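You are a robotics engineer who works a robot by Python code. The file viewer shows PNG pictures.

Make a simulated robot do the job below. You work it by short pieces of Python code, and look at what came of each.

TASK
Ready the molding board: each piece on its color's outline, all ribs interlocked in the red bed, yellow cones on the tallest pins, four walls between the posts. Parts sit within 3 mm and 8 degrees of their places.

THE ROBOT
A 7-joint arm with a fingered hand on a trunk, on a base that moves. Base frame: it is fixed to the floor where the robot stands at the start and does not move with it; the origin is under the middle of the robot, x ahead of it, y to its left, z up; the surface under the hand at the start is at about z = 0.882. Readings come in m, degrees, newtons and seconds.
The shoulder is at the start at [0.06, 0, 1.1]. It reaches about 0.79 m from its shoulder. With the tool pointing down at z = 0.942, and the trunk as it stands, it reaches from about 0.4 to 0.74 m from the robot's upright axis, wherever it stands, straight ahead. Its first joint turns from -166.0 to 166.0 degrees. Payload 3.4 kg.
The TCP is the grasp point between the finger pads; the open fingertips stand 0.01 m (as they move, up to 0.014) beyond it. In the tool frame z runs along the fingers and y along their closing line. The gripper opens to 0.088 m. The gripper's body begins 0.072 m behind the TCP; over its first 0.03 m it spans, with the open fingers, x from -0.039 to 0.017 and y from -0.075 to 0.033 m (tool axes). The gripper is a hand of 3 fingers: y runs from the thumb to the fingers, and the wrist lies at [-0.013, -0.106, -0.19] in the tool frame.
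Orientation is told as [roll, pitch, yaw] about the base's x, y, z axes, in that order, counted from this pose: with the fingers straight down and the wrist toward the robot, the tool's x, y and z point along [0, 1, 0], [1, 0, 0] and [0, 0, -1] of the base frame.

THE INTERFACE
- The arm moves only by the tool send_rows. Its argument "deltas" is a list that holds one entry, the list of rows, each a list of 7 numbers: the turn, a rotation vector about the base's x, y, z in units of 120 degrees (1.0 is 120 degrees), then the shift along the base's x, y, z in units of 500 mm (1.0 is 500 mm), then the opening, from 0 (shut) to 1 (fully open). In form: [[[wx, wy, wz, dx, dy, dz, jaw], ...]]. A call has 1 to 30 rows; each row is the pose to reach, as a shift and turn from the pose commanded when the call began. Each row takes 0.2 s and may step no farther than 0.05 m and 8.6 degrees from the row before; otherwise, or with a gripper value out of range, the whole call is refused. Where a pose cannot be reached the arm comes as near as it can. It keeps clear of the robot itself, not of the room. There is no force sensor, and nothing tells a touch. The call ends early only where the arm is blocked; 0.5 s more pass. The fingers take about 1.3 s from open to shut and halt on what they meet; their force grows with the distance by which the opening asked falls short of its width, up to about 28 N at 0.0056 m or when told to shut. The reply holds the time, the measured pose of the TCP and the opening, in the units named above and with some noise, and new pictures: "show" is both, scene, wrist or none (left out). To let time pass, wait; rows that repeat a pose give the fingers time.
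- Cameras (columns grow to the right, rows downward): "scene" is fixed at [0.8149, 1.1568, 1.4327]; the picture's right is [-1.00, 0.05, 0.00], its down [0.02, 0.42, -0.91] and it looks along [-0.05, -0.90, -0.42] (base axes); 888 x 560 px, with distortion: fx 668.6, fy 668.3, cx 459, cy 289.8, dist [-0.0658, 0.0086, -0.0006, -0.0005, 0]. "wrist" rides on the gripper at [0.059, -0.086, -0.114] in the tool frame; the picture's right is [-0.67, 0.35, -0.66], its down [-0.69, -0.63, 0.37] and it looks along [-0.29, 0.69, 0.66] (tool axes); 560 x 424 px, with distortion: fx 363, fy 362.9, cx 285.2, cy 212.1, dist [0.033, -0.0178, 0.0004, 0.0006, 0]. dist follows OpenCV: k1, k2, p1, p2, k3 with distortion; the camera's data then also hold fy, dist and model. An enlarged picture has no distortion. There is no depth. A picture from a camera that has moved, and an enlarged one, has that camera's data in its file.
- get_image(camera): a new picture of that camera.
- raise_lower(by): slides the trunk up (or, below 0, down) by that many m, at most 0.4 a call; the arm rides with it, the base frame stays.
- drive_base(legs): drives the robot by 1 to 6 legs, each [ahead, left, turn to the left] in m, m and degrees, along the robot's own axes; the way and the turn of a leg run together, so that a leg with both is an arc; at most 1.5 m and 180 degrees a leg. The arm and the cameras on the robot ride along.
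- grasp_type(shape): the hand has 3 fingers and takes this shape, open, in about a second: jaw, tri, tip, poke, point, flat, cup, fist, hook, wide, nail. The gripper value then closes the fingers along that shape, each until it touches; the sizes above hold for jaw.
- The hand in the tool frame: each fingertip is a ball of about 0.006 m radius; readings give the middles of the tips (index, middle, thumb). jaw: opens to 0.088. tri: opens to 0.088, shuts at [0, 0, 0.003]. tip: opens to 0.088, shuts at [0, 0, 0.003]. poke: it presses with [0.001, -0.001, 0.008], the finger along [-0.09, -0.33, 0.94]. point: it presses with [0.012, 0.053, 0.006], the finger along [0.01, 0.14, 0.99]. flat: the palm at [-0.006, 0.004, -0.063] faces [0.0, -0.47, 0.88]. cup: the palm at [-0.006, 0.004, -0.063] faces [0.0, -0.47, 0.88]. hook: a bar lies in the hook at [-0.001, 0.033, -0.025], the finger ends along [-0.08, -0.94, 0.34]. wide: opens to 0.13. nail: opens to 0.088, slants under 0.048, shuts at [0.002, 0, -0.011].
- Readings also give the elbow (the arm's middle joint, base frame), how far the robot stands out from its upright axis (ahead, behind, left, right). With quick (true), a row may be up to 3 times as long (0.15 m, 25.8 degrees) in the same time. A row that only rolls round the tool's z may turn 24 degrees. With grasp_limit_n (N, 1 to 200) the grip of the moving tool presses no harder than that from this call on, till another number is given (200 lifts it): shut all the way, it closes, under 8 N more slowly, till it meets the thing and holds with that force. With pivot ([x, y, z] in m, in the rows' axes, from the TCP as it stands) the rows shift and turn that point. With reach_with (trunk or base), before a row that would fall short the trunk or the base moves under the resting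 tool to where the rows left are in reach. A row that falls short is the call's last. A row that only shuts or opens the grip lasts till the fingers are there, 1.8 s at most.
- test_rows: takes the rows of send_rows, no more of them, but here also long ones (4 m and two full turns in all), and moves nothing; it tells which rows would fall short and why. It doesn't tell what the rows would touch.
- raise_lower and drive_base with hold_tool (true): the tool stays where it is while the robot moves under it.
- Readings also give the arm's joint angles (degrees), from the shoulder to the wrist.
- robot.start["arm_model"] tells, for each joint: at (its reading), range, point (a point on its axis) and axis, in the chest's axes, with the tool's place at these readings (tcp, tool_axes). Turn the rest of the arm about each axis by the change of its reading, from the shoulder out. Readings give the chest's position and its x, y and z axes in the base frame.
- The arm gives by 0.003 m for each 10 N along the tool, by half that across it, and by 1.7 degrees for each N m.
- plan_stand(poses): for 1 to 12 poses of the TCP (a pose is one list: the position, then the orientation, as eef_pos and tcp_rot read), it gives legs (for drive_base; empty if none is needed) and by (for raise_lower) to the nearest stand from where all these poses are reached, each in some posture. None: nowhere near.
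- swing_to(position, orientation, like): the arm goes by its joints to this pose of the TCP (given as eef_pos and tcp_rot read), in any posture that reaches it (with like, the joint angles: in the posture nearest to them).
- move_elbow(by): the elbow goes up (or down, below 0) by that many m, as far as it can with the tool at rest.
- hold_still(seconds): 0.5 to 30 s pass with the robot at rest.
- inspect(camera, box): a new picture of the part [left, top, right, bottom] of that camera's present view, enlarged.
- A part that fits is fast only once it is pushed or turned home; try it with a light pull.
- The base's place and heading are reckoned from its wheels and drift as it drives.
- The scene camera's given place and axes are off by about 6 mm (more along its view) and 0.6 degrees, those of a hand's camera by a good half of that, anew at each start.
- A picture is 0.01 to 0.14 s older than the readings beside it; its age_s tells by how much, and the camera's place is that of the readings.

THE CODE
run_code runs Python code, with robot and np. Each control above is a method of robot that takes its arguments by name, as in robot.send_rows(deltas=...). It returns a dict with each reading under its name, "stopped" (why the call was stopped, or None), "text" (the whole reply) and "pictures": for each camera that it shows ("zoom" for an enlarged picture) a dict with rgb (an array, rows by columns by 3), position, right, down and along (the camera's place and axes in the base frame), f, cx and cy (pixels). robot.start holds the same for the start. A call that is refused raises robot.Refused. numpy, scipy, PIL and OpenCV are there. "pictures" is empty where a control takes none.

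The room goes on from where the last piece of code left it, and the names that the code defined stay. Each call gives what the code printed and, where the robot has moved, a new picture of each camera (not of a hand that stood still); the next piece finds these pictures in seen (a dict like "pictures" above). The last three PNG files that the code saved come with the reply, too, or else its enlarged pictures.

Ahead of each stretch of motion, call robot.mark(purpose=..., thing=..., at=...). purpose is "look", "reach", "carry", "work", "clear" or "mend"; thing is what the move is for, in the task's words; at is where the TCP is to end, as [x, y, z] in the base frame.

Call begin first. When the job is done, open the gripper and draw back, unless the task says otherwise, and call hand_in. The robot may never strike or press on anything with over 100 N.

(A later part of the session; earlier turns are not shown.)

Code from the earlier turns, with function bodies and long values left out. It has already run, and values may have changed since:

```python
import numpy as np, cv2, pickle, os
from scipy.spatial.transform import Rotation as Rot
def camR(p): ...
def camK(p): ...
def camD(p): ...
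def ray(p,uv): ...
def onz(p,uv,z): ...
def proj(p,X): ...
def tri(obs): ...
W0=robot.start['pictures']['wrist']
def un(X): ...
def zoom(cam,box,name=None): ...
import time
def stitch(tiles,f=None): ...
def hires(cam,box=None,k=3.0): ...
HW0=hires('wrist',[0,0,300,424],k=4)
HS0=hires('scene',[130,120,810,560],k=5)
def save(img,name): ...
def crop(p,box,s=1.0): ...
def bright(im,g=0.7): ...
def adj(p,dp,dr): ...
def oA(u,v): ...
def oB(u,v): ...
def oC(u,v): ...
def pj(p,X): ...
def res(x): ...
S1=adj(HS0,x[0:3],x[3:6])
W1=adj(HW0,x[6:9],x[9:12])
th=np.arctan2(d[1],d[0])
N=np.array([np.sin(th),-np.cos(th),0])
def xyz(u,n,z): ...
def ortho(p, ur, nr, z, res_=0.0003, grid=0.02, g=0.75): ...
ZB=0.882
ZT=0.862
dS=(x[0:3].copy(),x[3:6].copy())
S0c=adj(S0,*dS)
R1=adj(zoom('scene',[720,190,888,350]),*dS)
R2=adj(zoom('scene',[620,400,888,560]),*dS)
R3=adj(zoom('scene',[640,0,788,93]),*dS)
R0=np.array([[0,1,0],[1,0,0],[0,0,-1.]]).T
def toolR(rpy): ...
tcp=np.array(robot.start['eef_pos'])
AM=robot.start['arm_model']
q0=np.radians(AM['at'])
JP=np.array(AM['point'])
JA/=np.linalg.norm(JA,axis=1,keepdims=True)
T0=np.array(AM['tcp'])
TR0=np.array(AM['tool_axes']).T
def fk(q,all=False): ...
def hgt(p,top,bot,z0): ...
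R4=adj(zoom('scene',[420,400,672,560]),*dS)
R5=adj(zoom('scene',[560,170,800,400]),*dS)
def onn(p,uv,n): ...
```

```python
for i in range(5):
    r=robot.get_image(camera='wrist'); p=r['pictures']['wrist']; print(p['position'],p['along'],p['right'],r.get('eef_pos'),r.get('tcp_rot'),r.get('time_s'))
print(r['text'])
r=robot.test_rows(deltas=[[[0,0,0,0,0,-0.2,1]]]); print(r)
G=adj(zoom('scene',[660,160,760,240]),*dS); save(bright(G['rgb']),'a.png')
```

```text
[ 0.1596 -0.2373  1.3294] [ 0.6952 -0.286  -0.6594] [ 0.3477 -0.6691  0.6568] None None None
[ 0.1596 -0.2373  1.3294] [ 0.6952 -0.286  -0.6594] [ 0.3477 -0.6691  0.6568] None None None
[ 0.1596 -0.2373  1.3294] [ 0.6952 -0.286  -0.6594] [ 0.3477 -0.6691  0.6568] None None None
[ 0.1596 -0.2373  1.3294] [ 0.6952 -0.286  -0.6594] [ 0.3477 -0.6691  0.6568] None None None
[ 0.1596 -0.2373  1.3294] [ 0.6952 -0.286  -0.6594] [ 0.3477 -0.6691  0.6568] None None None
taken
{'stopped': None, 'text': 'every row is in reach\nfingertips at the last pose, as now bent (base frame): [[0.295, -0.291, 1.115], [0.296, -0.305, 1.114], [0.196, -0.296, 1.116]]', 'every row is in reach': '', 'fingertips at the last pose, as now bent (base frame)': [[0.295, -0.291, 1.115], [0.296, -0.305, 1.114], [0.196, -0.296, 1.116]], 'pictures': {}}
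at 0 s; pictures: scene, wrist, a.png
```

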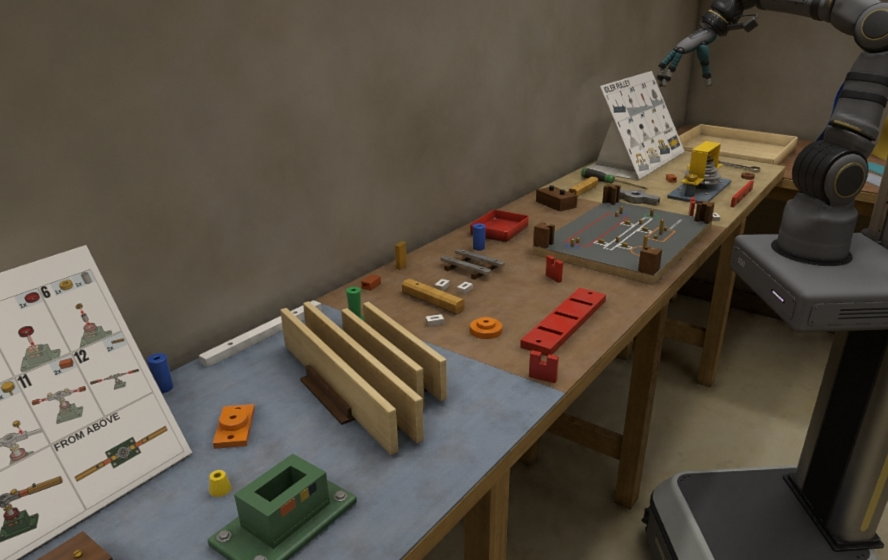

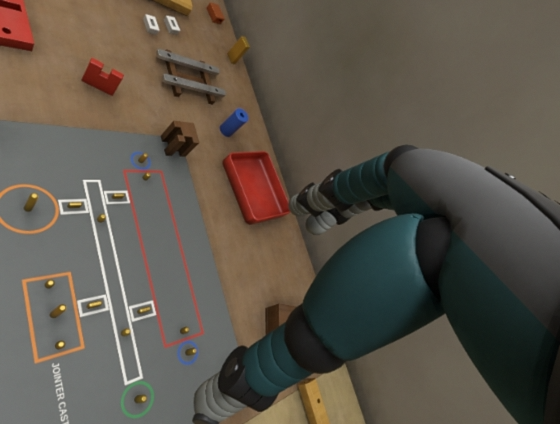

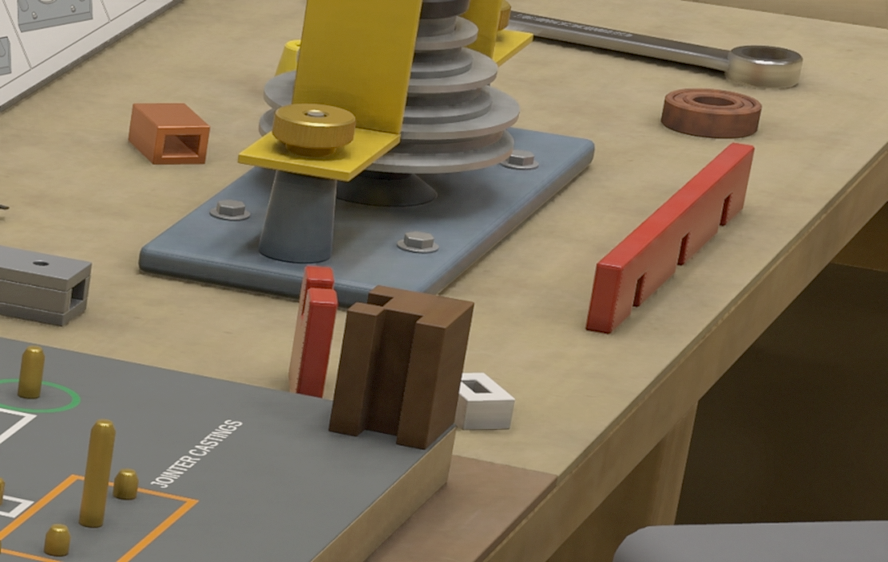

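```python
lib=r'''
import numpy as np, cv2
from scipy.spatial.transform import Rotation as Rot
from scipy.optimize import least_squares
from scipy.ndimage import gaussian_filter1d
mm=1e-3
def Tm(R=np.eye(3),t=(0,0,0)):
    T=np.eye(4);T[:3,:3]=R;T[:3,3]=t;return T
def Rz(a): return Rot.from_euler('z',a,degrees=True).as_matrix()
def pose(x,y,z,yaw=0): return Tm(Rz(yaw),(x,y,z))
def ap(T,P): return np.asarray(P,float)@T[:3,:3].T+T[:3,3]
def inv(T): return Tm(T[:3,:3].T,-T[:3,:3].T@T[:3,3])
def desc(T):
    e=Rot.from_matrix(T[:3,:3]).as_euler('xyz',degrees=True); t=T[:3,3]*1000
    return '(%.1f, %.1f, %.1f) mm tilt %.2f %.2f yaw %.2f'%(*t,*e)
CL=['red','blue','green','orange','yellow','white','wood','brown','brass','gray','any']
def like(rgb,c):
    rgb=rgb.astype(np.float32)+1; r,g,b=rgb[...,0],rgb[...,1],rgb[...,2]
    sg=lambda v:1/(1+np.exp(-np.clip(v,-30,30)))
    c=CL[c]
    if c=='red': return sg((r/g-1.9)*8)*sg((b/g-0.6)*15)
    if c=='blue': return sg((b/r-1.45)*8)*sg((b/g-1.25)*12)
    if c=='green': return sg((g/r-1.3)*10)*sg((g/b-1.2)*12)
    if c=='orange': return sg((r/b-2.4)*4)*sg((r/g-1.35)*15)
    if c=='yellow': return sg((g/b-1.9)*5)*sg((1.35-r/g)*15)
    if c=='white': return sg((1.3-r/b)*20)*sg((r/b-0.93)*40)*sg((g-125)/8)
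    if c=='wood': return sg((r/b-1.35)*12)*sg((1.33-r/g)*25)
    if c=='brown': return sg((r/b-1.5)*8)*sg((r/g-1.25)*15)
    if c=='brass': return sg((r/b-1.8)*5)
    if c=='gray': return sg((1.15-r/b)*25)*sg((r/b-0.88)*25)*sg((150-g)/8)
    return np.ones_like(r)
class Model:
    def __init__(s,col='any',step=1.5*mm):
        s.col=col;s.step=step;s.E=[];s.fr=[];s.solids=[];s._a=None
    def _add(s,P,T,n1,d1,n2=None,d2=None,col=None,w=1.0):
        n=len(P);B=lambda v:np.broadcast_to(np.zeros(3) if v is None else np.asarray(v,float),(n,3))
        s.E.append(np.c_[P,B(T),B(n1),B(d1),B(n2),B(d2),np.full(n,CL.index(col or s.col)),np.full(n,w)]);s._a=None
    def seg(s,a,b,n1,d1,n2=None,d2=None,col=None,w=1.0,trim=1.0*mm):
        a=np.array(a,float);b=np.array(b,float);L=np.linalg.norm(b-a);t=(b-a)/L
        if L<2*trim+1e-4: return
        k=max(2,int(L/s.step)); s._add(a+np.linspace(trim,L-trim,k)[:,None]*t,t,n1,d1,n2,d2,col,w)
    def prism(s,poly,c0,c1,axes=(0,1,2),col=None,skip0=True,w=1.0):
        # poly counter-clockwise in axes[0],axes[1]; extruded along axes[2]
        I=np.eye(3);A,Bx,C=I[axes[0]],I[axes[1]],I[axes[2]];poly=np.array(poly,float);n=len(poly)
        V=poly[:,:1]*A+poly[:,1:]*Bx;tt=[];nn=[]
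        for i in range(n):
            d=poly[(i+1)%n]-poly[i];d/=np.linalg.norm(d);tt.append(d[0]*A+d[1]*Bx);nn.append(d[1]*A-d[0]*Bx)
        for i in range(n):
            a,b=V[i],V[(i+1)%n]
            s.seg(a+c1*C,b+c1*C,C,-nn[i],nn[i],-C,col,w)
            if skip0: s.seg(a+c0*C,b+c0*C,nn[i],C,col=col,w=w*0.6)
            else: s.seg(a+c0*C,b+c0*C,-C,-nn[i],nn[i],C,col,w)
            s.seg(a+c0*C,a+c1*C,nn[i],tt[i],nn[i-1],-tt[i-1],col,w)
    def solid(s,lo,hi): s.solids.append(('b',np.array(lo,float),np.array(hi,float)))
    def box(s,lo,hi,col=None):
        s.prism([(lo[0],lo[1]),(hi[0],lo[1]),(hi[0],hi[1]),(lo[0],hi[1])],lo[2],hi[2],col=col);s.solid(lo,hi)
    def circ(s,c,r):
        k=max(20,int(2*np.pi*r/s.step));a=np.arange(k)*2*np.pi/k
        e=np.c_[np.cos(a),np.sin(a),0*a];return np.array(c,float)+r*e,np.c_[-e[:,1],e[:,0],0*a],e
    def frustum(s,cx,cy,z0,z1,r0,r1,col=None,top=True,bot=True):
        Z=np.array([0,0,1.]);sl=(r0-r1)/(z1-z0)
        if top: P,T,e=s.circ((cx,cy,z1),r1);s._add(P,T,Z,-e,e+sl*Z,-Z+sl*e,col)
        if bot: P,T,e=s.circ((cx,cy,z0),r0);s._add(P,T,e+sl*Z,Z-sl*e,col=col,w=0.6)
        s.fr.append((cx,cy,z0,z1,r0,r1,CL.index(col or s.col)));s.solids.append(('f',cx,cy,z0,z1,r0,r1))
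    def hole(s,cx,cy,z,r,sgn=1,col=None,w=1.0):
        P,T,e=s.circ((cx,cy,z),r);s._add(P,T,(0,0,1),sgn*e,col=col,w=w)
    def slot(s,cx,cy,z,hx,hy,sgn=1,col=None,w=1.0):
        c=np.array([cx,cy,z])
        for a,b,d in (((-1,-1),(1,-1),(0,-1,0)),((1,-1),(1,1),(1,0,0)),((1,1),(-1,1),(0,1,0)),((-1,1),(-1,-1),(-1,0,0))):
            s.seg(c+[a[0]*hx,a[1]*hy,0],c+[b[0]*hx,b[1]*hy,0],(0,0,1),sgn*np.array(d),col=col,w=w)
    def inside(s,Q,m=0.0):
        o=np.zeros(Q.shape[:-1],bool)
        for S in s.solids:
            if S[0]=='b': o|=np.all((Q>S[1]-m)&(Q<S[2]+m),-1)
            elif S[0]=='f':
                _,cx,cy,z0,z1,r0,r1=S;z=Q[...,2];o|=(z>z0-m)&(z<z1+m)&(np.hypot(Q[...,0]-cx,Q[...,1]-cy)<r0+(r1-r0)*(z-z0)/(z1-z0)+m)
            else:
                _,a,b,r=S;d=b-a;t=np.clip((Q-a)@d/(d@d),0,1);o|=np.linalg.norm(Q-a-t[...,None]*d,axis=-1)<r+m
        return o
    def all(s,cam):
        if s._a is None: s._a=np.vstack(s.E)
        E=s._a;v=cam-E[:,:3];v/=np.linalg.norm(v,axis=1,keepdims=True)
        a1=(v*E[:,6:9]).sum(1);a2=(v*E[:,12:15]).sum(1)
        D=np.where((a1>=a2)[:,None],E[:,9:12],E[:,15:18]);vis=np.maximum(a1,a2)>0.08
        out=[np.c_[E[:,:6],D,E[:,18:20],vis]]
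        for cx,cy,z0,z1,r0,r1,c in s.fr:
            w=cam-np.array([cx,cy,z0]);sl=(r0-r1)/(z1-z0);h=np.hypot(w[0],w[1]);cs=(r0-sl*w[2])/h
            k=max(3,int((z1-z0)/s.step));f=np.linspace(0.08,0.92,k)[:,None]
            for sg in (1,-1):
                a=np.arctan2(w[1],w[0])+sg*np.arccos(np.clip(cs,-1,1));e=np.array([np.cos(a),np.sin(a),0])
                p0=np.array([cx,cy,z0])+r0*e;p1=np.array([cx,cy,z1])+r1*e;t=(p1-p0)/np.linalg.norm(p1-p0)
                out.append(np.c_[p0+f*(p1-p0),np.tile(t,(k,1)),np.tile(-e,(k,1)),np.full(k,c),np.ones(k),np.full(k,abs(cs)<1)])
        return np.vstack(out)
# a view: dict(T= camera to world, f,cx,cy,rgb)
def vp(v,X):
    Xc=(np.asarray(X,float).reshape(-1,3)-v['T'][:3,3])@v['T'][:3,:3]
    return Xc[:,:2]/np.maximum(Xc[:,2:],1e-3)*v['f']+[v['cx'],v['cy']]
def vray(v,uv):
    uv=np.array(uv,float).reshape(-1,2);d=np.c_[(uv-[v['cx'],v['cy']])/v['f'],np.ones(len(uv))]@v['T'][:3,:3].T
    return d/np.linalg.norm(d,axis=1,keepdims=True)
def vz(v,uv,z):
    d=vray(v,uv);o=v['T'][:3,3];return (o+d*((z-o[2])/d[:,2])[:,None]).squeeze()
TS=np.r_[np.arange(1.5,30,1.5),np.arange(30,150,3)]*mm
def visible(M,T,v,occ=()):
    cam=v['T'][:3,3];A=M.all(ap(inv(T),cam));ok=A[:,11]>0
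    Pw=ap(T,A[:,:3]);uv=vp(v,Pw);H,W=v['rgb'].shape[:2]
    ok&=(uv[:,0]>6)&(uv[:,1]>6)&(uv[:,0]<W-7)&(uv[:,1]<H-7)&(((Pw-cam)@v['T'][:3,2])>0.02)
    i=np.where(ok)[0]
    if len(i):
        d=cam-Pw[i];L=np.linalg.norm(d,axis=1,keepdims=True);d/=L;Q=Pw[i,None]+d[:,None]*np.minimum(TS[None,:],L)[...,None]
        hid=M.inside(ap(inv(T),Q),-0.3*mm).any(1)
        for m,To,mg in occ: hid|=m.inside(ap(inv(To),Q),mg).any(1)
        ok[i[hid]]=False
    return A,ok
def search(A,T,v,rng):
    Pw=ap(T,A[:,:3]);R=T[:3,:3];uv=vp(v,Pw);t=vp(v,Pw+1e-4*A[:,3:6]@R.T)-uv;t/=np.linalg.norm(t,axis=1,keepdims=True)+1e-12
    n=np.c_[-t[:,1],t[:,0]];sd=((vp(v,Pw+1e-4*A[:,6:9]@R.T)-uv)*n).sum(1);n*=np.where(sd<0,-1,1)[:,None]
    dist=np.median((Pw-v['T'][:3,3])@v['T'][:3,2]);ppm=v['f']/dist
    sig=max(1.0,0.12*mm*ppm);r=max(2.5,rng*ppm);off=int(np.ceil(max(2.5,0.45*mm*ppm)));K=int(np.ceil(r))+off+2;s=np.arange(-K,K+1)
    pr=0
    for k in (-2,-1,0,1,2):
        q=(uv[:,None]+s[None,:,None]*n[:,None]+k*sig*t[:,None]).astype(np.float32)
        pr=pr+cv2.remap(v['rgb'],q[...,0],q[...,1],cv2.INTER_LINEAR,borderMode=cv2.BORDER_REPLICATE).astype(np.float32)/5
    g=np.linalg.norm(gaussian_filter1d(pr,sig,axis=1,order=1),axis=2)*sig*2.5
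    lk=np.zeros(g.shape,np.float32)
    for c in np.unique(A[:,9]).astype(int): m=A[:,9]==c;lk[m]=like(pr[m],c)
    li=np.roll(lk,-off,1);lo=np.roll(lk,off,1)
    pk=(g>=np.roll(g,1,1))&(g>np.roll(g,-1,1))&(np.abs(s)<=r)
    sc=np.tanh(g/45)*li*(1-0.25*lo)*pk*np.exp(-0.5*(s/(1.2*r))**2)
    j=sc.argmax(1);i=np.arange(len(j));best=sc[i,j];j=np.clip(j,1,len(s)-2)
    a,b,c=g[i,j-1],g[i,j],g[i,j+1];d=s[j]+np.clip(0.5*(a-c)/np.minimum(a-2*b+c,-1e-6),-1,1)
    return uv+d[:,None]*n,n,np.where(best>0.1,best,0)*A[:,10],ppm
def delta(T0,x,piv):
    c=ap(T0,piv);R=Rot.from_rotvec(x[3:6]).as_matrix();return Tm(R,c+x[:3]-R@c)@T0
def fit(M,T0,views,sig=(3,3,.2,.1,.1,5),rngs=(3,2,1.2,.7,.5,.4),occ=(),piv=(0,0,0),x0=None,shape=None,ssig=None,info=None):
    # M: Model, or function of shape giving one; sig in mm and degrees about world axes
    S=np.r_[np.array(sig[:3])*mm,np.radians(sig[3:])];x=np.zeros(6) if x0 is None else np.array(x0,float)
    ns=0 if shape is None else len(shape)
    if ns: x=np.r_[x,np.zeros(ns)];S=np.r_[S,ssig];shape=np.array(shape,float)
    for rng in rngs:
        m=M(shape+x[6:]) if ns else M;T=delta(T0,x,piv);data=[]
        for v in views:
            A,ok=visible(m,T,v,list(occ)+list(v.get('occ',[])))
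            if ok.sum()<3: continue
            q,n,w,ppm=search(A[ok],T,v,rng*mm);J=None
            if ns:
                J=[]
                for k in range(ns):
                    e=np.zeros(ns);e[k]=1e-7;A2=M(shape+x[6:]+e).all(ap(inv(T),v['T'][:3,3]))
                    J.append((A2[ok,:3]-A[ok,:3])/1e-7 if len(A2)==len(A) else np.zeros((ok.sum(),3)))
                J=np.array(J)
            data.append((v,A[ok,:3],q,n,w,ppm,J))
        if not data: raise RuntimeError('nothing visible')
        xs=x.copy()
        def raw(x):
            T=delta(T0,x,piv);return [((vp(v,ap(T,P+(np.tensordot(x[6:]-xs[6:],J,1) if ns else 0)))-q)*n).sum(1)/ppm/mm for v,P,q,n,w,ppm,J in data]
        W0=np.concatenate([d[4]*d[0].get('w',1.0) for d in data]);sc=max(0.15,rng*0.3)
        for it in range(5):
            r=np.concatenate(raw(x));w=np.sqrt(W0/(1+(r/sc)**2)**(2 if it>1 else 1))/0.45
            Jm=np.array([(np.concatenate(raw(x+np.eye(len(x))[k]*1e-6))-r)/1e-6 for k in range(len(x))]).T
            Hs=(Jm*w[:,None]).T@(Jm*w[:,None])+np.diag(1/S**2)
            x=x-np.linalg.solve(Hs,(Jm*w[:,None]).T@(r*w)+x/S**2)
    T=delta(T0,x,piv);rr=raw(x);sd=np.sqrt(np.diag(np.linalg.inv(Hs)))
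    st=[(len(r),int(((np.abs(r)<0.35)&(d[4]>0)).sum()),round(float(np.sqrt(np.average(np.minimum(r**2,.25),weights=d[4]+1e-9))),2)) for r,d in zip(rr,data)]
    o=dict(T=T,x=x,stats=st,sd=np.r_[sd[:3]/mm,np.degrees(sd[3:6])],H=Hs,data=data,r=rr,score=sum(float((d[4]*np.exp(-(r/0.3)**2)).sum()) for r,d in zip(rr,data)),shape=shape+x[6:] if ns else None)
    return o
def msfit(M,T0,views,span=6,stepmm=3,yaws=(0,),**k):
    best=None
    for dx in np.arange(-span,span+.1,stepmm):
        for dy in np.arange(-span,span+.1,stepmm):
            for a in yaws:
                kk=dict(k);kk['rngs']=(2.5,1.5,.8);kk['x0']=[dx*mm,dy*mm,0,0,0,np.radians(a)]
                try: o=fit(M,T0,views,**kk)
                except RuntimeError: continue
                if best is None or o['score']>best['score']: best=o
    k['rngs']=(1.2,.7,.5,.4);k['x0']=best['x'][:6];return fit(M,T0,views,**k)
def overlay(v,items,pad=60,maxs=700,g=0.75,occ=(),full=False):
    pts=[]
    for M,T,col in items:
        A,ok=visible(M,T,v,list(occ)+list(v.get('occ',[])));pts.append((vp(v,ap(T,A[ok,:3])),col))
    H,W=v['rgb'].shape[:2];al=np.vstack([p for p,c in pts])
    if full or not len(al): x0,y0,x1,y1=0,0,W,H
    else: x0,y0=np.maximum(al.min(0)-pad,0).astype(int);x1,y1=np.minimum(al.max(0)+pad,[W,H]).astype(int)
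    s=min(3.0,maxs/max(x1-x0,y1-y0));im=cv2.resize(v['rgb'][y0:y1,x0:x1],None,fx=s,fy=s,interpolation=cv2.INTER_AREA if s<1 else cv2.INTER_CUBIC)
    im=(255*(im/255.)**g).astype(np.uint8)
    for p,col in pts:
        for a in ((p-[x0,y0]+.5)*s-.5): cv2.circle(im,(int(round(a[0]*16)),int(round(a[1]*16))),16,col,-1,cv2.LINE_AA,4)
    return im
def hcat(ims):
    H=max(i.shape[0] for i in ims);return np.hstack([np.pad(i,((0,H-i.shape[0]),(0,6),(0,0))) for i in ims])
'''
open('vis.py','w').write(lib); exec(lib)
PSI0=90-np.degrees(th); print(PSI0)
D=pose(0,0,0,PSI0)   # reported base frame -> bench frame W (X into the bench, Y to the left)
def camT(p): return Tm(camR(p).T,np.array(p['position'],float))
def mkview(p,T): return dict(T=T,f=p['f'],cx=p['cx'],cy=p['cy'],rgb=p['rgb'])
OUT=dict(bed=('r','red',509,20,28,120),runner=('r','white',439,1,10,124),gA=('r','white',465,100,15,9),gB=('r','white',465,-50,15,9),gC=('r','white',413,90,15,9),gD=('r','white',413,-30,15,9),
 plate=('r','orange',375,-30,22,42),disc=('c','orange',368,90,29),blueL=('c','blue',509,155,14),blueR=('c','blue',509,-115,14),green=('c','green',439,-142,18))
PINS=dict(bed=[(509,128,12),(509,-88,12)],runner=[(439,71,12),(439,-69,12)],plate=[(375,2,8),(375,-62,8),(375,-30,35.5)],disc=[(368,90,35.5)],blueL=[(509,155,18)],blueR=[(509,-115,18)],green=[(439,-142,18)])
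POSTH=49*mm
def post_poly(sx,sy):
    # from the outer corner inwards, mm
    p=[(0,0),(34,0),(34,10.5),(25,10.5),(25,24.5),(34,24.5),(34,34),(24.5,34),(24.5,25),(10.5,25),(10.5,34),(0,34)]
    q=np.array([(444+sx*(139.5-a),sy*(199.5-b)) for a,b in p])*mm
    return q if sx*sy>0 else q[::-1]
def board_model(skip=(),posts=False,step=3*mm):
    M=Model('any',step)
    for k,o in OUT.items():
        if k in skip: continue
        if o[0]=='r':
            M.slot(o[2]*mm,o[3]*mm,ZB,o[4]*mm,o[5]*mm,-1,o[1]); M.slot(o[2]*mm,o[3]*mm,ZB,(o[4]-3)*mm,(o[5]-3)*mm,1,o[1])
        else:
            M.hole(o[2]*mm,o[3]*mm,ZB,o[4]*mm,-1,o[1]); M.hole(o[2]*mm,o[3]*mm,ZB,(o[4]-3)*mm,1,o[1])
        if k[0]=='g' and len(k)==2: M.solid(((o[2]-8)*mm,(o[3]-3.5)*mm,ZB),((o[2]+8)*mm,(o[3]+3.5)*mm,ZB+10*mm))
    for k,L in PINS.items():
        for a,b,h in L: M.solids.append(('f',a*mm,b*mm,ZB,ZB+h*mm,5*mm,5*mm))
    for sx in (1,-1):
        for sy in (1,-1):
            q=post_poly(sx,sy)
            if posts: M.prism(q,ZB,ZB+POSTH,col='brown')
            for a0,a1,b0,b1 in ((0,25,0,25),(25,34,0,10.5),(0,10.5,25,34),(24.5,34,24.5,34)):
                xs=sorted([(444+sx*(139.5-a))*mm for a in (a0,a1)]);ys=sorted([sy*(199.5-b)*mm for b in (b0,b1)]);M.solid((xs[0],ys[0],ZB),(xs[1],ys[1],ZB+POSTH))
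    return M
BM=board_model()
vW=mkview(HW0,D@camT(W1)); vS=mkview(HS0,D@camT(S1))
t=time.time()
oW=fit(BM,np.eye(4),[vW],sig=(5,5,5,1,1,1),piv=(0.444,0,ZB),rngs=(1.2,1,.7,.5,.4)); print(oW['x'][:3]*1000,np.degrees(oW['x'][3:]),oW['stats'],oW['sd'],time.time()-t)
oS=fit(BM,np.eye(4),[vS],sig=(5,5,5,1,1,1),piv=(0.444,0,ZB),rngs=(1.2,1,.7,.5,.4)); print(oS['x'][:3]*1000,np.degrees(oS['x'][3:]),oS['stats'],oS['sd'])
BP=board_model(posts=True)
save(overlay(vW,[(BP,oW['T'],(0,255,255))],maxs=1300),'a.png'); save(overlay(vS,[(BP,oS['T'],(0,255,255))],maxs=1500),'b.png')
```

```text
38.49392840033796
[-0.2883  0.2048 -0.2363] [-0.0129 -0.0733  0.0044] [(1346, 1319, 0.14)] [0.0546 0.0438 0.1448 0.0552 0.0552 0.0215] 0.4047553539276123
[ 0.5596 -1.1139 -0.6811] [-0.0749 -0.1155 -0.0239] [(1167, 980, 0.15)] [0.5129 1.3751 0.5389 0.0367 0.0584 0.0382]
at 0 s; pictures: a.png, b.png
```

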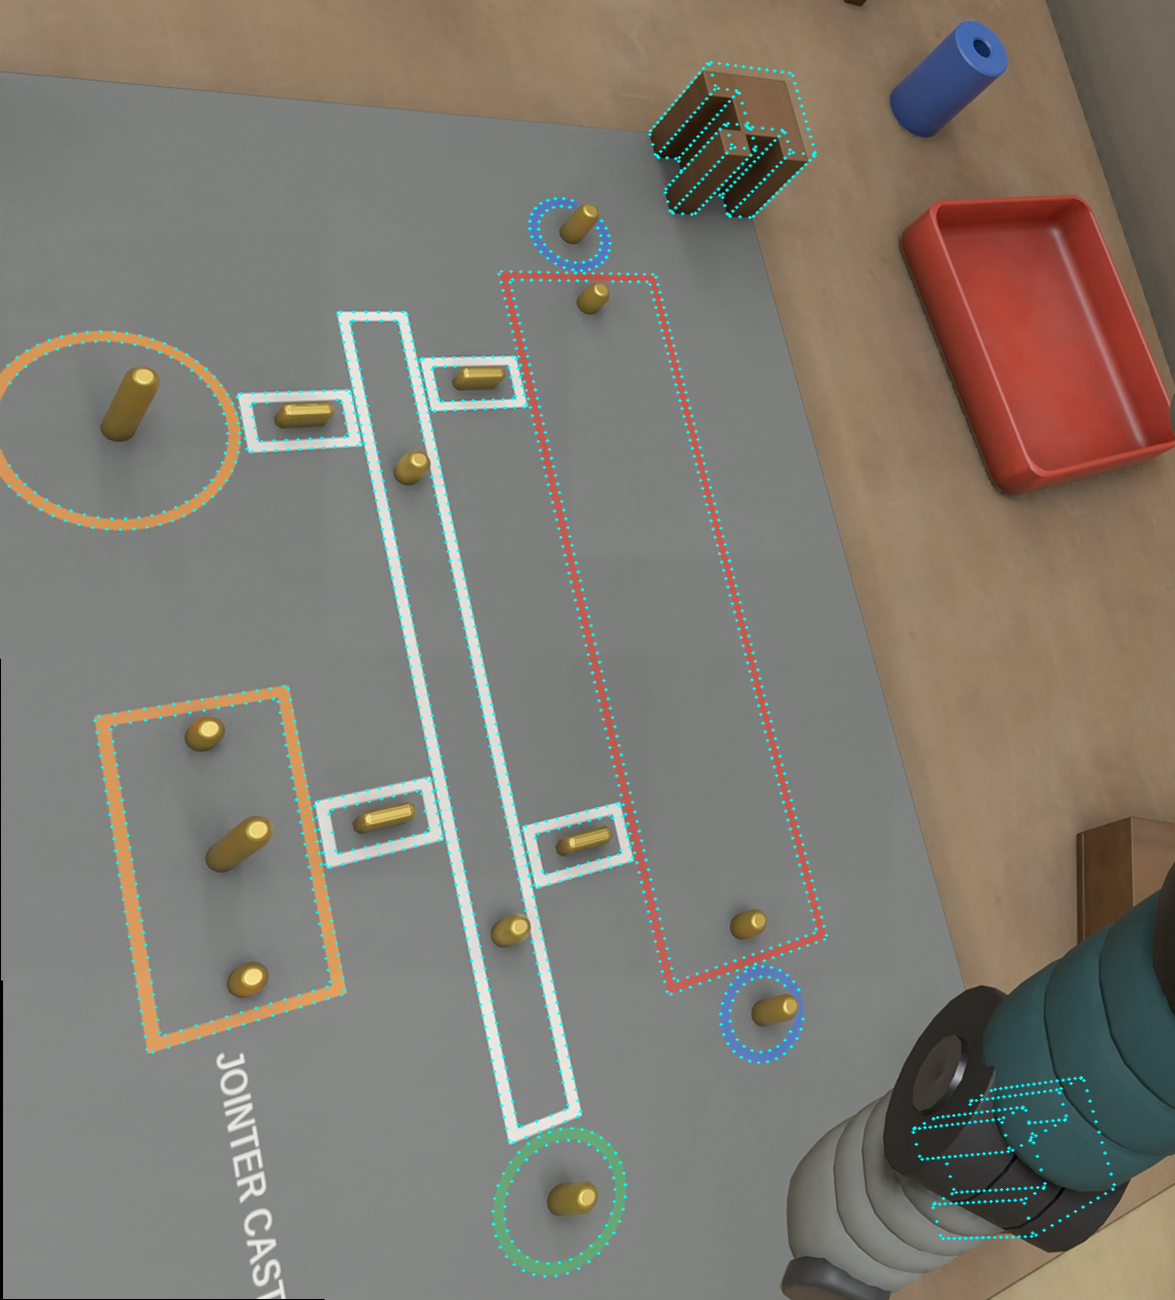

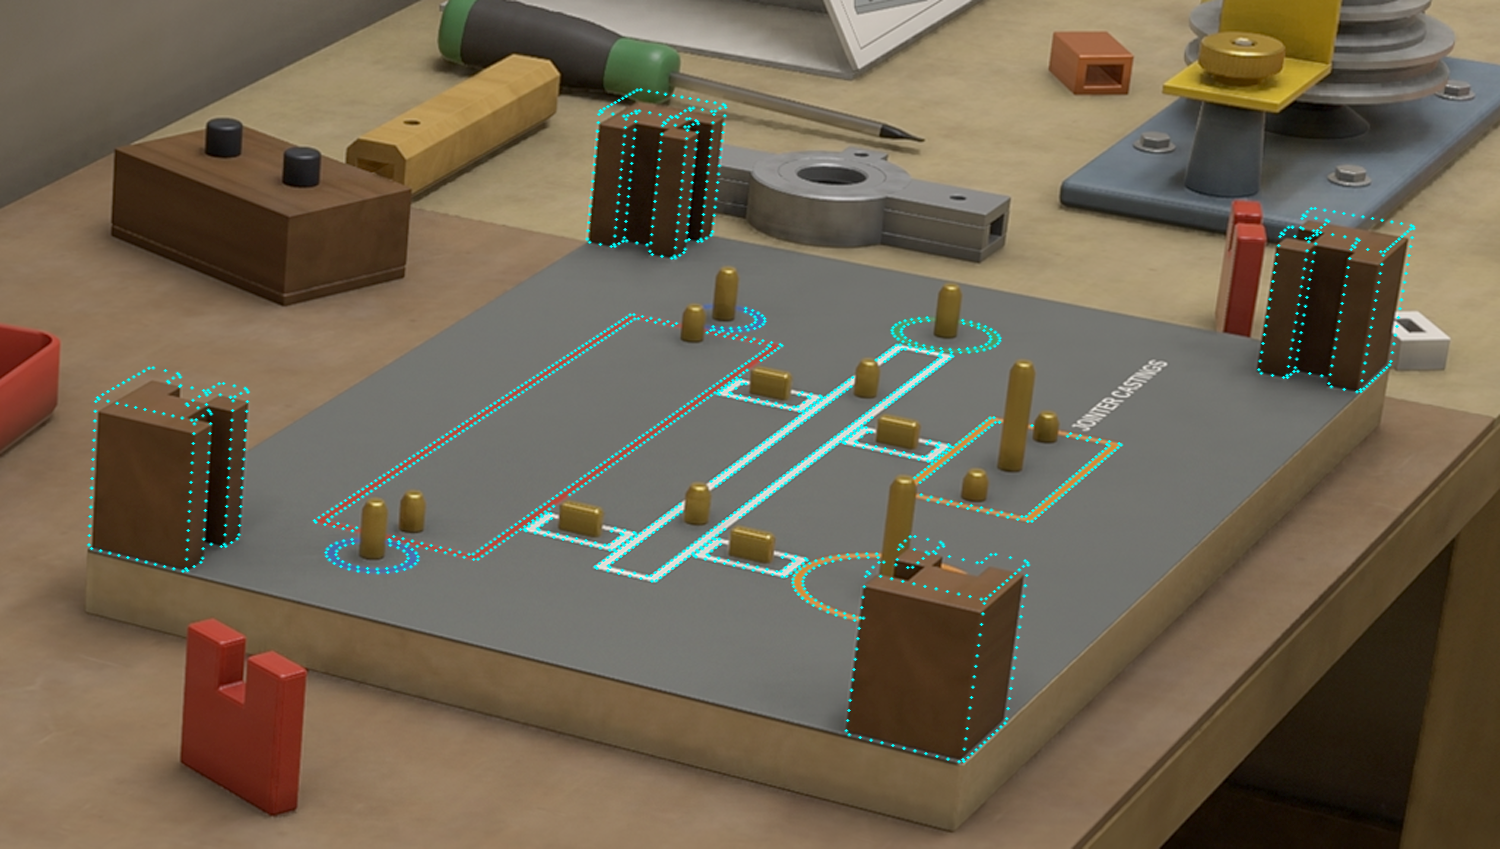

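```python
ST=1.2137*mm
def post_shape(s,sx,sy):
    ex,ey,w,a,b,d,h=s/mm
    p=[(0,0),(w,0),(w,a),(d,a),(d,b),(w,b),(w,w),(b,w),(b,d),(a,d),(a,w),(0,w)]
    q=np.array([(444+sx*(ex-i),sy*(ey-j)) for i,j in p])*mm
    return q if sx*sy>0 else q[::-1]
def posts_model(s,which=((1,1),(1,-1),(-1,1),(-1,-1)),M=None):
    M=M or Model('brown',ST*1.5); ex,ey,w,a,b,d,h=s/mm
    for sx,sy in which:
        M.prism(post_shape(s,sx,sy),ZB,ZB+h*mm,col='brown')
        for a0,a1,b0,b1 in ((0,d,0,d),(d,w,0,a),(0,a,d,w),(b,w,b,w)):
            xs=sorted([(444+sx*(ex-i))*mm for i in (a0,a1)]);ys=sorted([sy*(ey-j)*mm for j in (b0,b1)]);M.solid((xs[0],ys[0],ZB),(xs[1],ys[1],ZB+h*mm))
    return M
POSTH=45*mm; BM=board_model()
vW['T']=inv(oW['T'])@vW['T']; vS['T']=inv(oS['T'])@vS['T']
PS=np.array([139.3,199.3,34,10.5,24.5,25,45])*mm
for it in range(2):
    o=fit(posts_model,np.eye(4),[vW,vS],sig=(.5,.5,.01,.001,.001,.01),piv=(0.444,0,ZB),rngs=(1.5,1,.7,.5),shape=PS,ssig=np.full(7,2*mm)); PS=o['shape']; print(PS/mm,o['x'][:3]/mm,o['stats'])
    BP=posts_model(PS,M=board_model()); BP.solids=[s for s in BP.solids]
    for v in (vW,vS):
        o=fit(BP,np.eye(4),[v],sig=(5,5,5,1,1,1),piv=(0.444,0,ZB),rngs=(1,.7,.5,.4)); v['T']=inv(o['T'])@v['T']; print(o['x'][:3]/mm,np.degrees(o['x'][3:]),o['stats'])
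def m_gate(s):
    L,Wd,H,a,b=s;M=Model('white',ST*.7);M.box((-L/2,-Wd/2,0),(L/2,Wd/2,H));M.slot(0,0,H,a/2,b/2);return M
def m_bed(s):
    L,Wd,H,hp,hr,sp,sl,sw=s;M=Model('red',ST*1.5);M.box((-Wd/2,-L/2,0),(Wd/2,L/2,H))
    for k in (-1,1): M.hole(0,k*hp,H,hr)
    for k in (-1,0,1): M.slot(0,k*sp,H,sl/2,sw/2)
    return M
def m_runner(s):
    L,Wd,H,hp,hr=s;M=Model('white',ST*1.5);M.box((-Wd/2,-L/2,0),(Wd/2,L/2,H))
    for k in (-1,1): M.hole(0,k*hp,H,hr)
    return M
def m_cyl(col):
    def f(s):
        r0,r1,H,hr=s;M=Model(col,ST);M.frustum(0,0,0,H,r0,r1);M.hole(0,0,H,hr);return M
    return f
def m_disc(s):
    r0,h0,r1,h1,hr=s;M=Model('orange',ST);M.frustum(0,0,0,h0,r0,r0+1e-6);M.frustum(0,0,h0,h1,r1,r1+1e-6);M.hole(0,0,h1,hr);return M
def m_plate(s):
    L,Wd,h0,r1,h1,hp,hr=s;M=Model('orange',ST);M.box((-Wd/2,-L/2,0),(Wd/2,L/2,h0));M.frustum(0,0,h0,h1,r1,r1+1e-6);M.hole(0,0,h1,hr)
    for k in (-1,1): M.hole(0,k*hp,h0,hr)
    return M
def m_rib(s):
    L,t,H,nw,nz=s;M=Model('red',ST)
    M.prism([(-L/2,0),(L/2,0),(L/2,H),(nw/2,H),(nw/2,nz),(-nw/2,nz),(-nw/2,H),(-L/2,H)],-t/2,t/2,axes=(0,2,1),skip0=False)
    M.solid((-L/2,-t/2,0),(L/2,t/2,nz));M.solid((-L/2,-t/2,0),(-nw/2,t/2,H));M.solid((nw/2,-t/2,0),(L/2,t/2,H));return M
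def m_lrib(s):
    L,t,H,sp,nw,nz=s;M=Model('red',ST*1.3);p=[(-L/2,0)]
    for k in (-1,0,1): p+=[(k*sp-nw/2,0),(k*sp-nw/2,nz),(k*sp+nw/2,nz),(k*sp+nw/2,0)]
    M.prism(p+[(L/2,0),(L/2,H),(-L/2,H)],-t/2,t/2,axes=(1,2,0),skip0=False);M.solid((-t/2,-L/2,nz),(t/2,L/2,H))
    e=[-L/2,-sp-nw/2,-sp+nw/2,-nw/2,nw/2,sp-nw/2,sp+nw/2,L/2]
    for i in range(4): M.solid((-t/2,e[2*i],0),(t/2,e[2*i+1],H))
    return M
KIND=dict(gate=[m_gate,[30,18,11,17,7]],bed=[m_bed,[240,56,14,108,4.8,65,45,11]],runner=[m_runner,[248,20,14,70,4.8]],blue=[m_cyl('blue'),[14,14.01,53,4.8]],cone=[m_cyl('yellow'),[13,9,22,4.8]],
 disc=[m_disc,[29,12,16,20,4.8]],plate=[m_plate,[84,44,9,18,17,32,4.8]],rib=[m_rib,[43,9,42,12,28]],lrib=[m_lrib,[200,9,26,65,12,13]])
for k in KIND: KIND[k][1]=np.array(KIND[k][1],float)*mm
OBJ=dict(g1=['gate',pose(.643,.4523,ZT,90)],g2=['gate',pose(.599,.437,ZT,90)],g3=['gate',pose(.565,.582,ZT,50)],bed=['bed',pose(.3735,.4445,ZT,2.3)],runner=['runner',pose(.781,.785,ZT,-1.3)],
 blue1=['blue',pose(.700,.2385,ZT)],blue2=['blue',pose(.777,.986,ZT)],cone1=['cone',pose(.521,1.074,ZT)],disc=['disc',pose(.475,.553,ZT)],plate=['plate',pose(.608,.9835,ZT,43)],
 rib1=['rib',pose(.481,.289,ZT,-22)],rib2=['rib',pose(.319,.628,ZT,10)],lrib=['lrib',pose(.305,-.497,ZT,0)])
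ims=[]
for n,(k,T) in OBJ.items():
    f,s=KIND[k]
    o=msfit(f(s),T,[vS,vW],span=3,sig=(5,5,.3,.01,.01,8 if k not in('blue','cone','disc') else .001))
    o=fit(f,o['T'],[vS,vW],sig=(5,5,.3,.01,.01,8 if k not in('blue','cone','disc') else .001),rngs=(2,1.5,1,.7,.5),shape=s,ssig=np.full(len(s),2*mm))
    OBJ[n][1]=o['T']; print(n,desc(o['T']),np.round(o['shape']/mm,1),o['stats'])
    ims.append(overlay(vS,[(f(o['shape']),o['T'],(0,255,255))],pad=20,maxs=330))
save(np.vstack([np.pad(r,((0,4),(0,1700-r.shape[1]),(0,0))) for r in (hcat(ims[:5]),hcat(ims[5:9]),hcat(ims[9:]))]),'a.png')
```

```text
[138.7176 198.6485  33.5439  10.1768  23.505   24.8538  44.6696] [0.1305 0.155  0.0006] [(660, 293, 0.11), (1026, 887, 0.15)]
[ 0.0029 -0.0026 -0.0383] [ 0.0314 -0.0204  0.0095] [(1731, 1490, 0.14)]
[-0.065   0.5072  0.0924] [0.0158 0.0244 0.009 ] [(1723, 1466, 0.16)]
[138.6837 198.6711  33.5393  10.1665  23.4927  24.8051  44.6936] [0.0539 0.0091 0.0006] [(660, 293, 0.1), (1025, 882, 0.16)]
[ 0.0047 -0.0004 -0.0061] [-0.0018  0.0023 -0.0053] [(1731, 1488, 0.14)]
[-0.0517  0.1655  0.0505] [ 0.0047 -0.0005  0.0067] [(1723, 1474, 0.16)]
g1 (641.9, 449.5, 862.0) mm tilt 0.00 0.00 yaw 98.71 [29.3 18.  12.1 15.2  6.1] [(255, 44, 0.31), (255, 140, 0.09)]
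g2 (598.4, 439.6, 862.0) mm tilt 0.00 -0.00 yaw 92.26 [29.8 18.  11.1 15.4  6.1] [(257, 106, 0.07), (257, 88, 0.13)]
g3 (565.3, 580.4, 862.0) mm tilt 0.00 -0.00 yaw 52.11 [29.3 18.2 10.9 15.4  5.9] [(249, 125, 0.06)]
bed (374.9, 443.7, 861.9) mm tilt 0.00 0.00 yaw 2.30 [239.7  55.6  14.  107.9   4.5  65.   45.3  11. ] [(724, 560, 0.11), (133, 114, 0.07)]
runner (782.6, 784.1, 862.0) mm tilt 0.00 -0.00 yaw -1.57 [247.6  20.4  13.9  69.9   4.6] [(502, 285, 0.06)]
blue1 (700.4, 237.8, 861.3) mm tilt -0.00 -0.00 yaw 0.00 [13.9 13.9 52.9  4.4] [(213, 130, 0.29), (212, 187, 0.2)]
blue2 (777.3, 986.3, 862.0) mm tilt -0.00 -0.00 yaw -0.00 [13.6 14.1 54.   4.4] [(215, 161, 0.18)]
cone1 (521.6, 1073.3, 862.0) mm tilt -0.00 0.00 yaw -0.00 [13.4  9.4 22.4  4.5] [(142, 142, 0.07)]
disc (473.7, 553.5, 862.0) mm tilt -0.00 -0.00 yaw 0.00 [27.8 11.9 16.2 20.   4.3] [(363, 297, 0.19)]
plate (606.9, 984.3, 861.9) mm tilt 0.00 0.00 yaw 43.67 [83.7 43.6  9.5 18.9 18.9 31.9  4.5] [(543, 474, 0.12)]
rib1 (483.2, 286.6, 861.6) mm tilt 0.00 -0.00 yaw -24.40 [43.4  9.3 41.9 11.3 27.7] [(274, 136, 0.24), (233, 170, 0.21)]
rib2 (319.7, 627.6, 862.0) mm tilt -0.00 0.00 yaw 9.93 [43.   9.6 42.8 11.9 28.6] [(280, 234, 0.12)]
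lrib (304.8, -494.2, 862.0) mm tilt -0.00 -0.00 yaw -0.26 [200.    9.2  26.6  65.   12.   13.8] [(492, 397, 0.1)]
at 0 s; pictures: a.png
```

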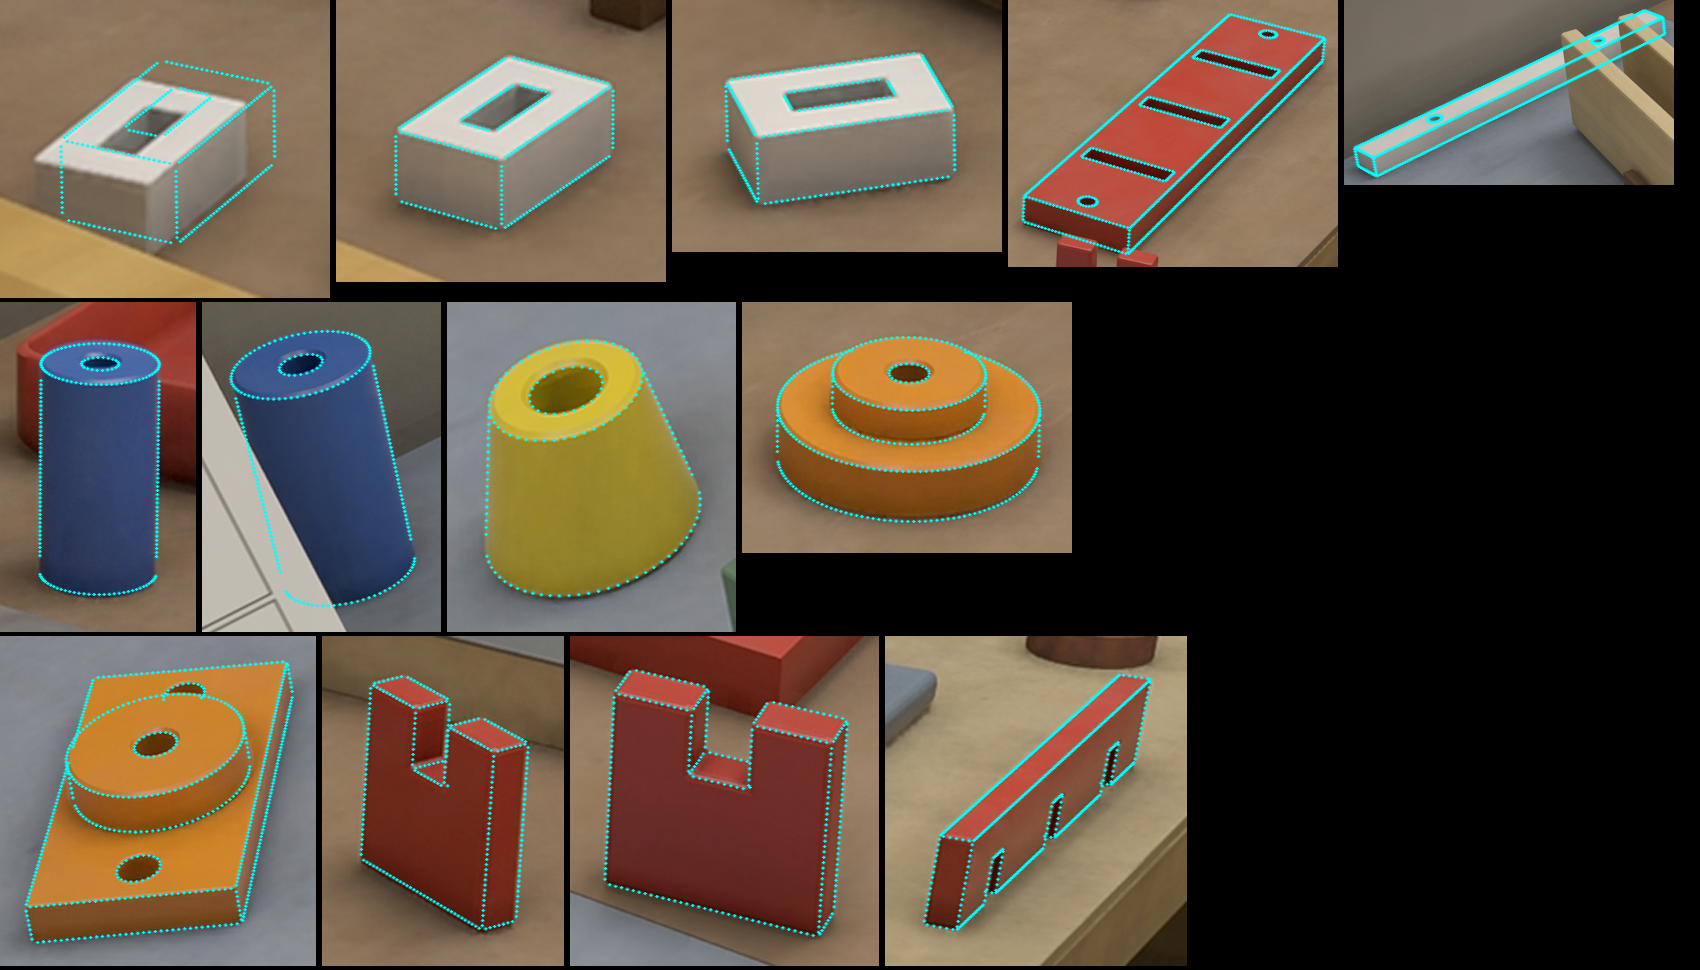

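```python
def m_green(s):
    rb,hb,r0,r1,H,hr=s;M=Model('green',ST);M.frustum(0,0,0,hb,rb,rb+1e-6);M.frustum(0,0,hb,H,r0,r1);M.hole(0,0,H,hr);return M
def m_wall(s):
    L,t,H=s;M=Model('wood',ST*2);M.box((-L/2,-t/2,0),(L/2,t/2,H));return M
for k,s in dict(gate=[29.6,18,11,15.4,6],bed=[239.7,55.6,14,108,4.5,65,45.3,11],runner=[247.6,20,14,70,4.5],blue=[13.9,13.91,54,4.45],cone=[13.4,9.4,22.4,4.5],disc=[28,12,16.1,20,4.4],plate=[83.7,43.7,9.5,18.9,19,32,4.5],rib=[43.2,9.4,42.6,11.8,28.5],lrib=[200,9.2,26.8,65,12,13.8]).items(): KIND[k][1]=np.array(s,float)*mm
KIND['green']=[m_green,np.array([18,8,10,14,65,4.5])*mm]
def MOD(k): return KIND[k][0](KIND[k][1])
vG=mkview(G,vS['T'])
print('g4 top',vz(vG,[(478,384),(516,400),(485,373)],ZT+.011),'rib3 top',vz(vG,[(322,293),(318,269)],ZT+.0426),'cone2',vz(vG,[(298,45)],ZT+.0224))
for n,(a,b,z) in dict(wA=(oC(794,199),oC(1328,697),0.93),wB=(oC(906,167),oC(1457,642),0.93),wC=(oC(1096,200),oC(1462,495),0.93),wD=(oC(1201,168),oC(1576,449),0.93)).items():
    for z in (0.924,0.93):
        P=vz(vS,[a,b],z); d=P[0]-P[1]; print(n,z,P.mean(0),np.linalg.norm(d),np.degrees(np.arctan2(d[1],d[0])))
for h in (.06,.065,.07): print('green',h,vz(vS,oC(1139,103),ZT+h))
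ims=[]
o=msfit(MOD('gate'),pose(.320,-.274,ZT,-50),[vG],span=6,yaws=(-10,0,10),sig=(5,5,.1,.01,.01,10),occ=[(BP,np.eye(4),0)]); print(desc(o['T']),o['stats']); OBJ['g4']=['gate',o['T']]; ims.append(overlay(vG,[(MOD('gate'),o['T'],(0,255,255))],maxs=400))
P=vz(vG,[(322,293),(318,269)],ZT+.0426); d=P[0]-P[1]; c=P.mean(0)
o=msfit(MOD('rib'),pose(c[0],c[1],ZT,np.degrees(np.arctan2(d[1],d[0]))),[vG],span=3,sig=(5,5,.1,.01,.01,10)); print(desc(o['T']),o['stats']); OBJ['rib3']=['rib',o['T']]; ims.append(overlay(vG,[(MOD('rib'),o['T'],(0,255,255))],maxs=400))
o=msfit(MOD('gate'),OBJ['g1'][1],[vS],span=6,sig=(5,5,.1,.01,.01,10)); print(desc(o['T']),o['stats']); OBJ['g1'][1]=o['T']
save(hcat(ims),'a.png')
```

```text
g4 top [[ 0.3169 -0.2728  0.873 ]
 [ 0.3004 -0.2629  0.873 ]
 [ 0.3183 -0.2867  0.873 ]] rib3 top [[ 0.3706 -0.2473  0.9046]
 [ 0.3809 -0.2748  0.9046]] cone2 [ 0.51   -0.6587  0.8844]
wA 0.924 [0.5639 0.8337 0.924 ] 0.35133425131171325 -18.501208068129817
wA 0.93 [0.5564 0.8405 0.93  ] 0.347198245272727 -18.501208068129788
wB 0.924 [0.5513 0.795  0.924 ] 0.35035609012277064 -18.537684206884883
wB 0.93 [0.5438 0.8022 0.93  ] 0.34623159927357733 -18.53768420688486
wC 0.924 [0.5377 0.7562 0.924 ] 0.22868381703798218 -18.72076054753102
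wC 0.93 [0.5304 0.7639 0.93  ] 0.22599168655324833 -18.72076054753105
wD 0.924 [0.5253 0.7176 0.924 ] 0.22763274851042564 -18.636543095518316
wD 0.93 [0.5182 0.7257 0.93  ] 0.2249529915012669 -18.63654309551832
green 0.06 [0.6898 0.6526 0.922 ]
green 0.065 [0.6823 0.66   0.927 ]
green 0.07 [0.6748 0.6674 0.932 ]
(317.2, -270.1, 862.0) mm tilt 0.00 0.00 yaw -51.82 [(166, 87, 0.09)]
(374.7, -258.5, 862.0) mm tilt -0.00 -0.00 yaw 110.40 [(258, 133, 0.18)]
(642.7, 454.7, 862.0) mm tilt 0.00 0.00 yaw 98.46 [(251, 109, 0.06)]
at 0 s; pictures: a.png
```

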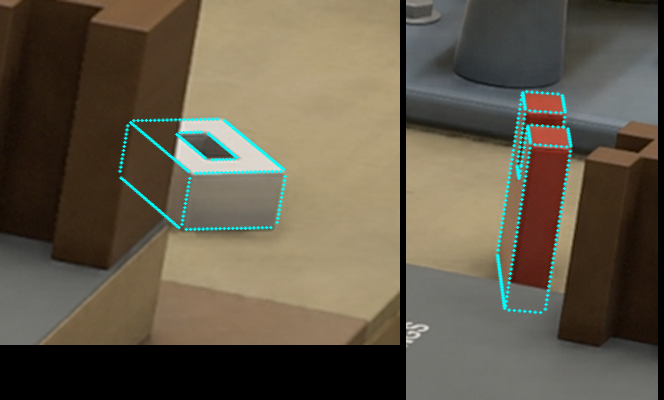

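```python
mot=r'''
def Rtool(psi,lean=0,roll=0):
    # psi: heading of the closing line; lean>0: fingers point forward (about tool x); roll about the closing line
    return Rz(psi)@Rot.from_euler('y',-lean,degrees=True).as_matrix()@Rot.from_euler('x',roll,degrees=True).as_matrix()@R0
def TP(x,y,z,psi,lean=0,roll=0): return Tm(Rtool(psi,lean,roll),(x,y,z))
def tdesc(T):
    e=Rot.from_matrix(T[:3,:3]@R0.T).as_euler('xyz',degrees=True)
    return '(%.1f, %.1f, %.1f) roll %.2f lean %.2f psi %.2f'%(*(T[:3,3]*1000),e[0],-e[1],e[2])
def up(T,dz,dx=0,dy=0): T=T.copy();T[:3,3]+=[dx,dy,dz];return T
def measT(r): return Tm(toolR(r['tcp_rot']),r['eef_pos'])
def baseT(r): x,y,h=r['robot x, y, heading'];return pose(x,y,0,h)
def psi_of(T): return Rot.from_matrix(T[:3,:3]@R0.T).as_euler('xyz',degrees=True)[2]
def cur(): return D@RS['cmd']
def smooth(f): f=np.clip(f,0,1);return f*f*(3-2*f)
def plan(Ts,blend=0.04,v=0.22,v0=0.05,v1=0.03,acc=0.45,turn=None,dpsi=None,w=38,start=None):
    # Ts: tool poses in W. The turn to the last orientation is spread over the path between heights/lengths turn=(s0, s_end_margin)
    T0=cur() if start is None else start;P=[T0[:3,3]]+[T[:3,3] for T in Ts];pts=[P[0]]
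    for i in range(1,len(P)-1):
        a,b,c=P[i-1],P[i],P[i+1];la,lc=np.linalg.norm(b-a),np.linalg.norm(c-b)
        bl=blend[i-1] if np.ndim(blend) else blend
        ra=min(bl,la*(1 if i==1 else .5));rc=min(bl,lc*(1 if i==len(P)-2 else .5))
        p0=b+(a-b)*ra/max(la,1e-9);p2=b+(c-b)*rc/max(lc,1e-9)
        for t in np.linspace(0,1,20): pts.append((1-t)**2*p0+2*t*(1-t)*b+t*t*p2)
    pts.append(P[-1]);pts=np.array(pts);s=np.r_[0,np.cumsum(np.linalg.norm(np.diff(pts,axis=0),axis=1)+1e-9)];L=s[-1]
    ss=np.linspace(0,L,600);pp=np.array([np.interp(ss,s,pts[:,k]) for k in range(3)]).T
    if dpsi is None: dpsi=(psi_of(Ts[-1])-psi_of(T0)+180)%360-180
    rest=Rot.from_matrix((Rz(dpsi)@T0[:3,:3]).T@Ts[-1][:3,:3]).as_rotvec()
    a,b=(0,0) if turn is None else turn
    f=(ss-a)/max(L-a-b,1e-9);f=0.5*smooth(f)+0.5*np.clip(f,0,1)
    ang=np.hypot(dpsi,np.degrees(np.linalg.norm(rest)))
    vv=np.minimum(v,np.minimum(np.sqrt(v0**2+2*acc*ss),np.sqrt(v1**2+2*acc*0.7*(L-ss))))
    dt=np.maximum(np.diff(ss)/vv[1:],np.abs(np.diff(f))*ang/w);tt=np.r_[0,np.cumsum(dt)]
    n=max(1,int(np.ceil(tt[-1]/0.2)));out=[]
    for t in np.linspace(0,tt[-1],n+1)[1:]:
        fi=np.interp(t,tt,f);out.append(Tm(Rz(dpsi*fi)@T0[:3,:3]@Rot.from_rotvec(rest*fi).as_matrix(),[np.interp(t,tt,pp[:,k]) for k in range(3)]))
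    return out
def rows_of(seq,jaw):
    C=RS['cmd'];Di=inv(D);rows=[]
    for i,T in enumerate(seq):
        B=Di@T;rv=Rot.from_matrix(B[:3,:3]@C[:3,:3].T).as_rotvec();j=jaw[i] if np.ndim(jaw) else jaw
        rows.append([float(a) for a in np.r_[np.degrees(rv)/120,(B[:3,3]-C[:3,3])/0.5,j]])
    return rows
def J(wmm): return float(np.clip(wmm/88,0,1))
def took(r,tag=''):
    RS['r']=r;M=measT(r);e=(D@M)[:3,3]-cur()[:3,3];er=np.degrees(Rot.from_matrix(D[:3,:3]@M[:3,:3]@cur()[:3,:3].T).as_rotvec())
    print(tag,'t=%.1f'%r['time_s'],tdesc(D@M),'w=%.1f'%(r['width']*1000),'err',np.round(e*1000,1),np.round(er,1),'q',[round(a) for a in r['joint angles']],'STOPPED: '+str(r['stopped']) if r['stopped'] else '')
def test(seq,jaw=None):
    for i in range(0,len(seq),30):
        r=robot.test_rows(deltas=[rows_of(seq[i:i+30],RS['jaw'] if jaw is None else jaw)]);t=r['text'].split('\nfingertips')[0]
        if not t.startswith('every row is in reach'): print('TEST:',t);return False
    return True
def send(seq,jaw=None,tag='',check=True,**kw):
    if jaw is None: jaw=RS['jaw']
    jaw=list(jaw) if np.ndim(jaw) else [jaw]*len(seq)
    k=int(np.ceil(len(seq)/30));idx=np.linspace(0,len(seq),k+1).round().astype(int)
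    for a,b in zip(idx[:-1],idx[1:]):
        if check and not test(seq[a:b]): raise RuntimeError('out of reach')
        r=robot.send_rows(deltas=[rows_of(seq[a:b],jaw[a:b])],**kw);RS['cmd']=inv(D)@seq[b-1];RS['jaw']=jaw[b-1];took(r,tag)
        if r['stopped']: print(r['text']);raise RuntimeError('stopped')
    return r
def mark(purpose,thing,T): robot.mark(purpose=purpose,thing=thing,at=[round(float(a),4) for a in (inv(D)@T)[:3,3]])
'''
open('mot.py','w').write(mot); exec(mot)
RS=dict(cmd=measT(robot.start),jaw=1.0,r=robot.start)
C0=inv(measT(robot.start))@camT(W0)
print(tdesc(cur()))
def graspT(Tobj,psi,h,off=(0,0,0)):
    # TCP so that the tips' middles are h above the thing's bottom, and the thing lies midway between index and middle
    T=TP(0,0,0,psi);T[:3,3]=ap(Tobj,np.array(off)+[0,0,h])-T[:3,:3]@np.array([-0.0015,-0.0005,0.003]);return T
Tg=graspT(OBJ['g4'][1],38.2,0.0075)
seq=plan([up(Tg,0.05)]); print(len(seq),test(seq),tdesc(seq[-1]))
print(test(plan([Tg])))
s2=plan([up(Tg,0.1),TP(.465,-.05,.98,90),TP(.465,-.05,.893,90)],start=Tg); print(len(s2),test(s2))
s2=plan([up(Tg,0.1),TP(.465,-.05,.98,-90),TP(.465,-.05,.893,-90)],start=Tg); print(len(s2),test(s2))
```

```text
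(374.9, -79.1, 1217.3) roll 0.00 lean -0.00 psi 38.49
11 True (316.6, -268.6, 922.5) roll 0.00 lean -0.00 psi 38.20
True
12 True
19 True
at 0 s; pictures: scene, wrist
```

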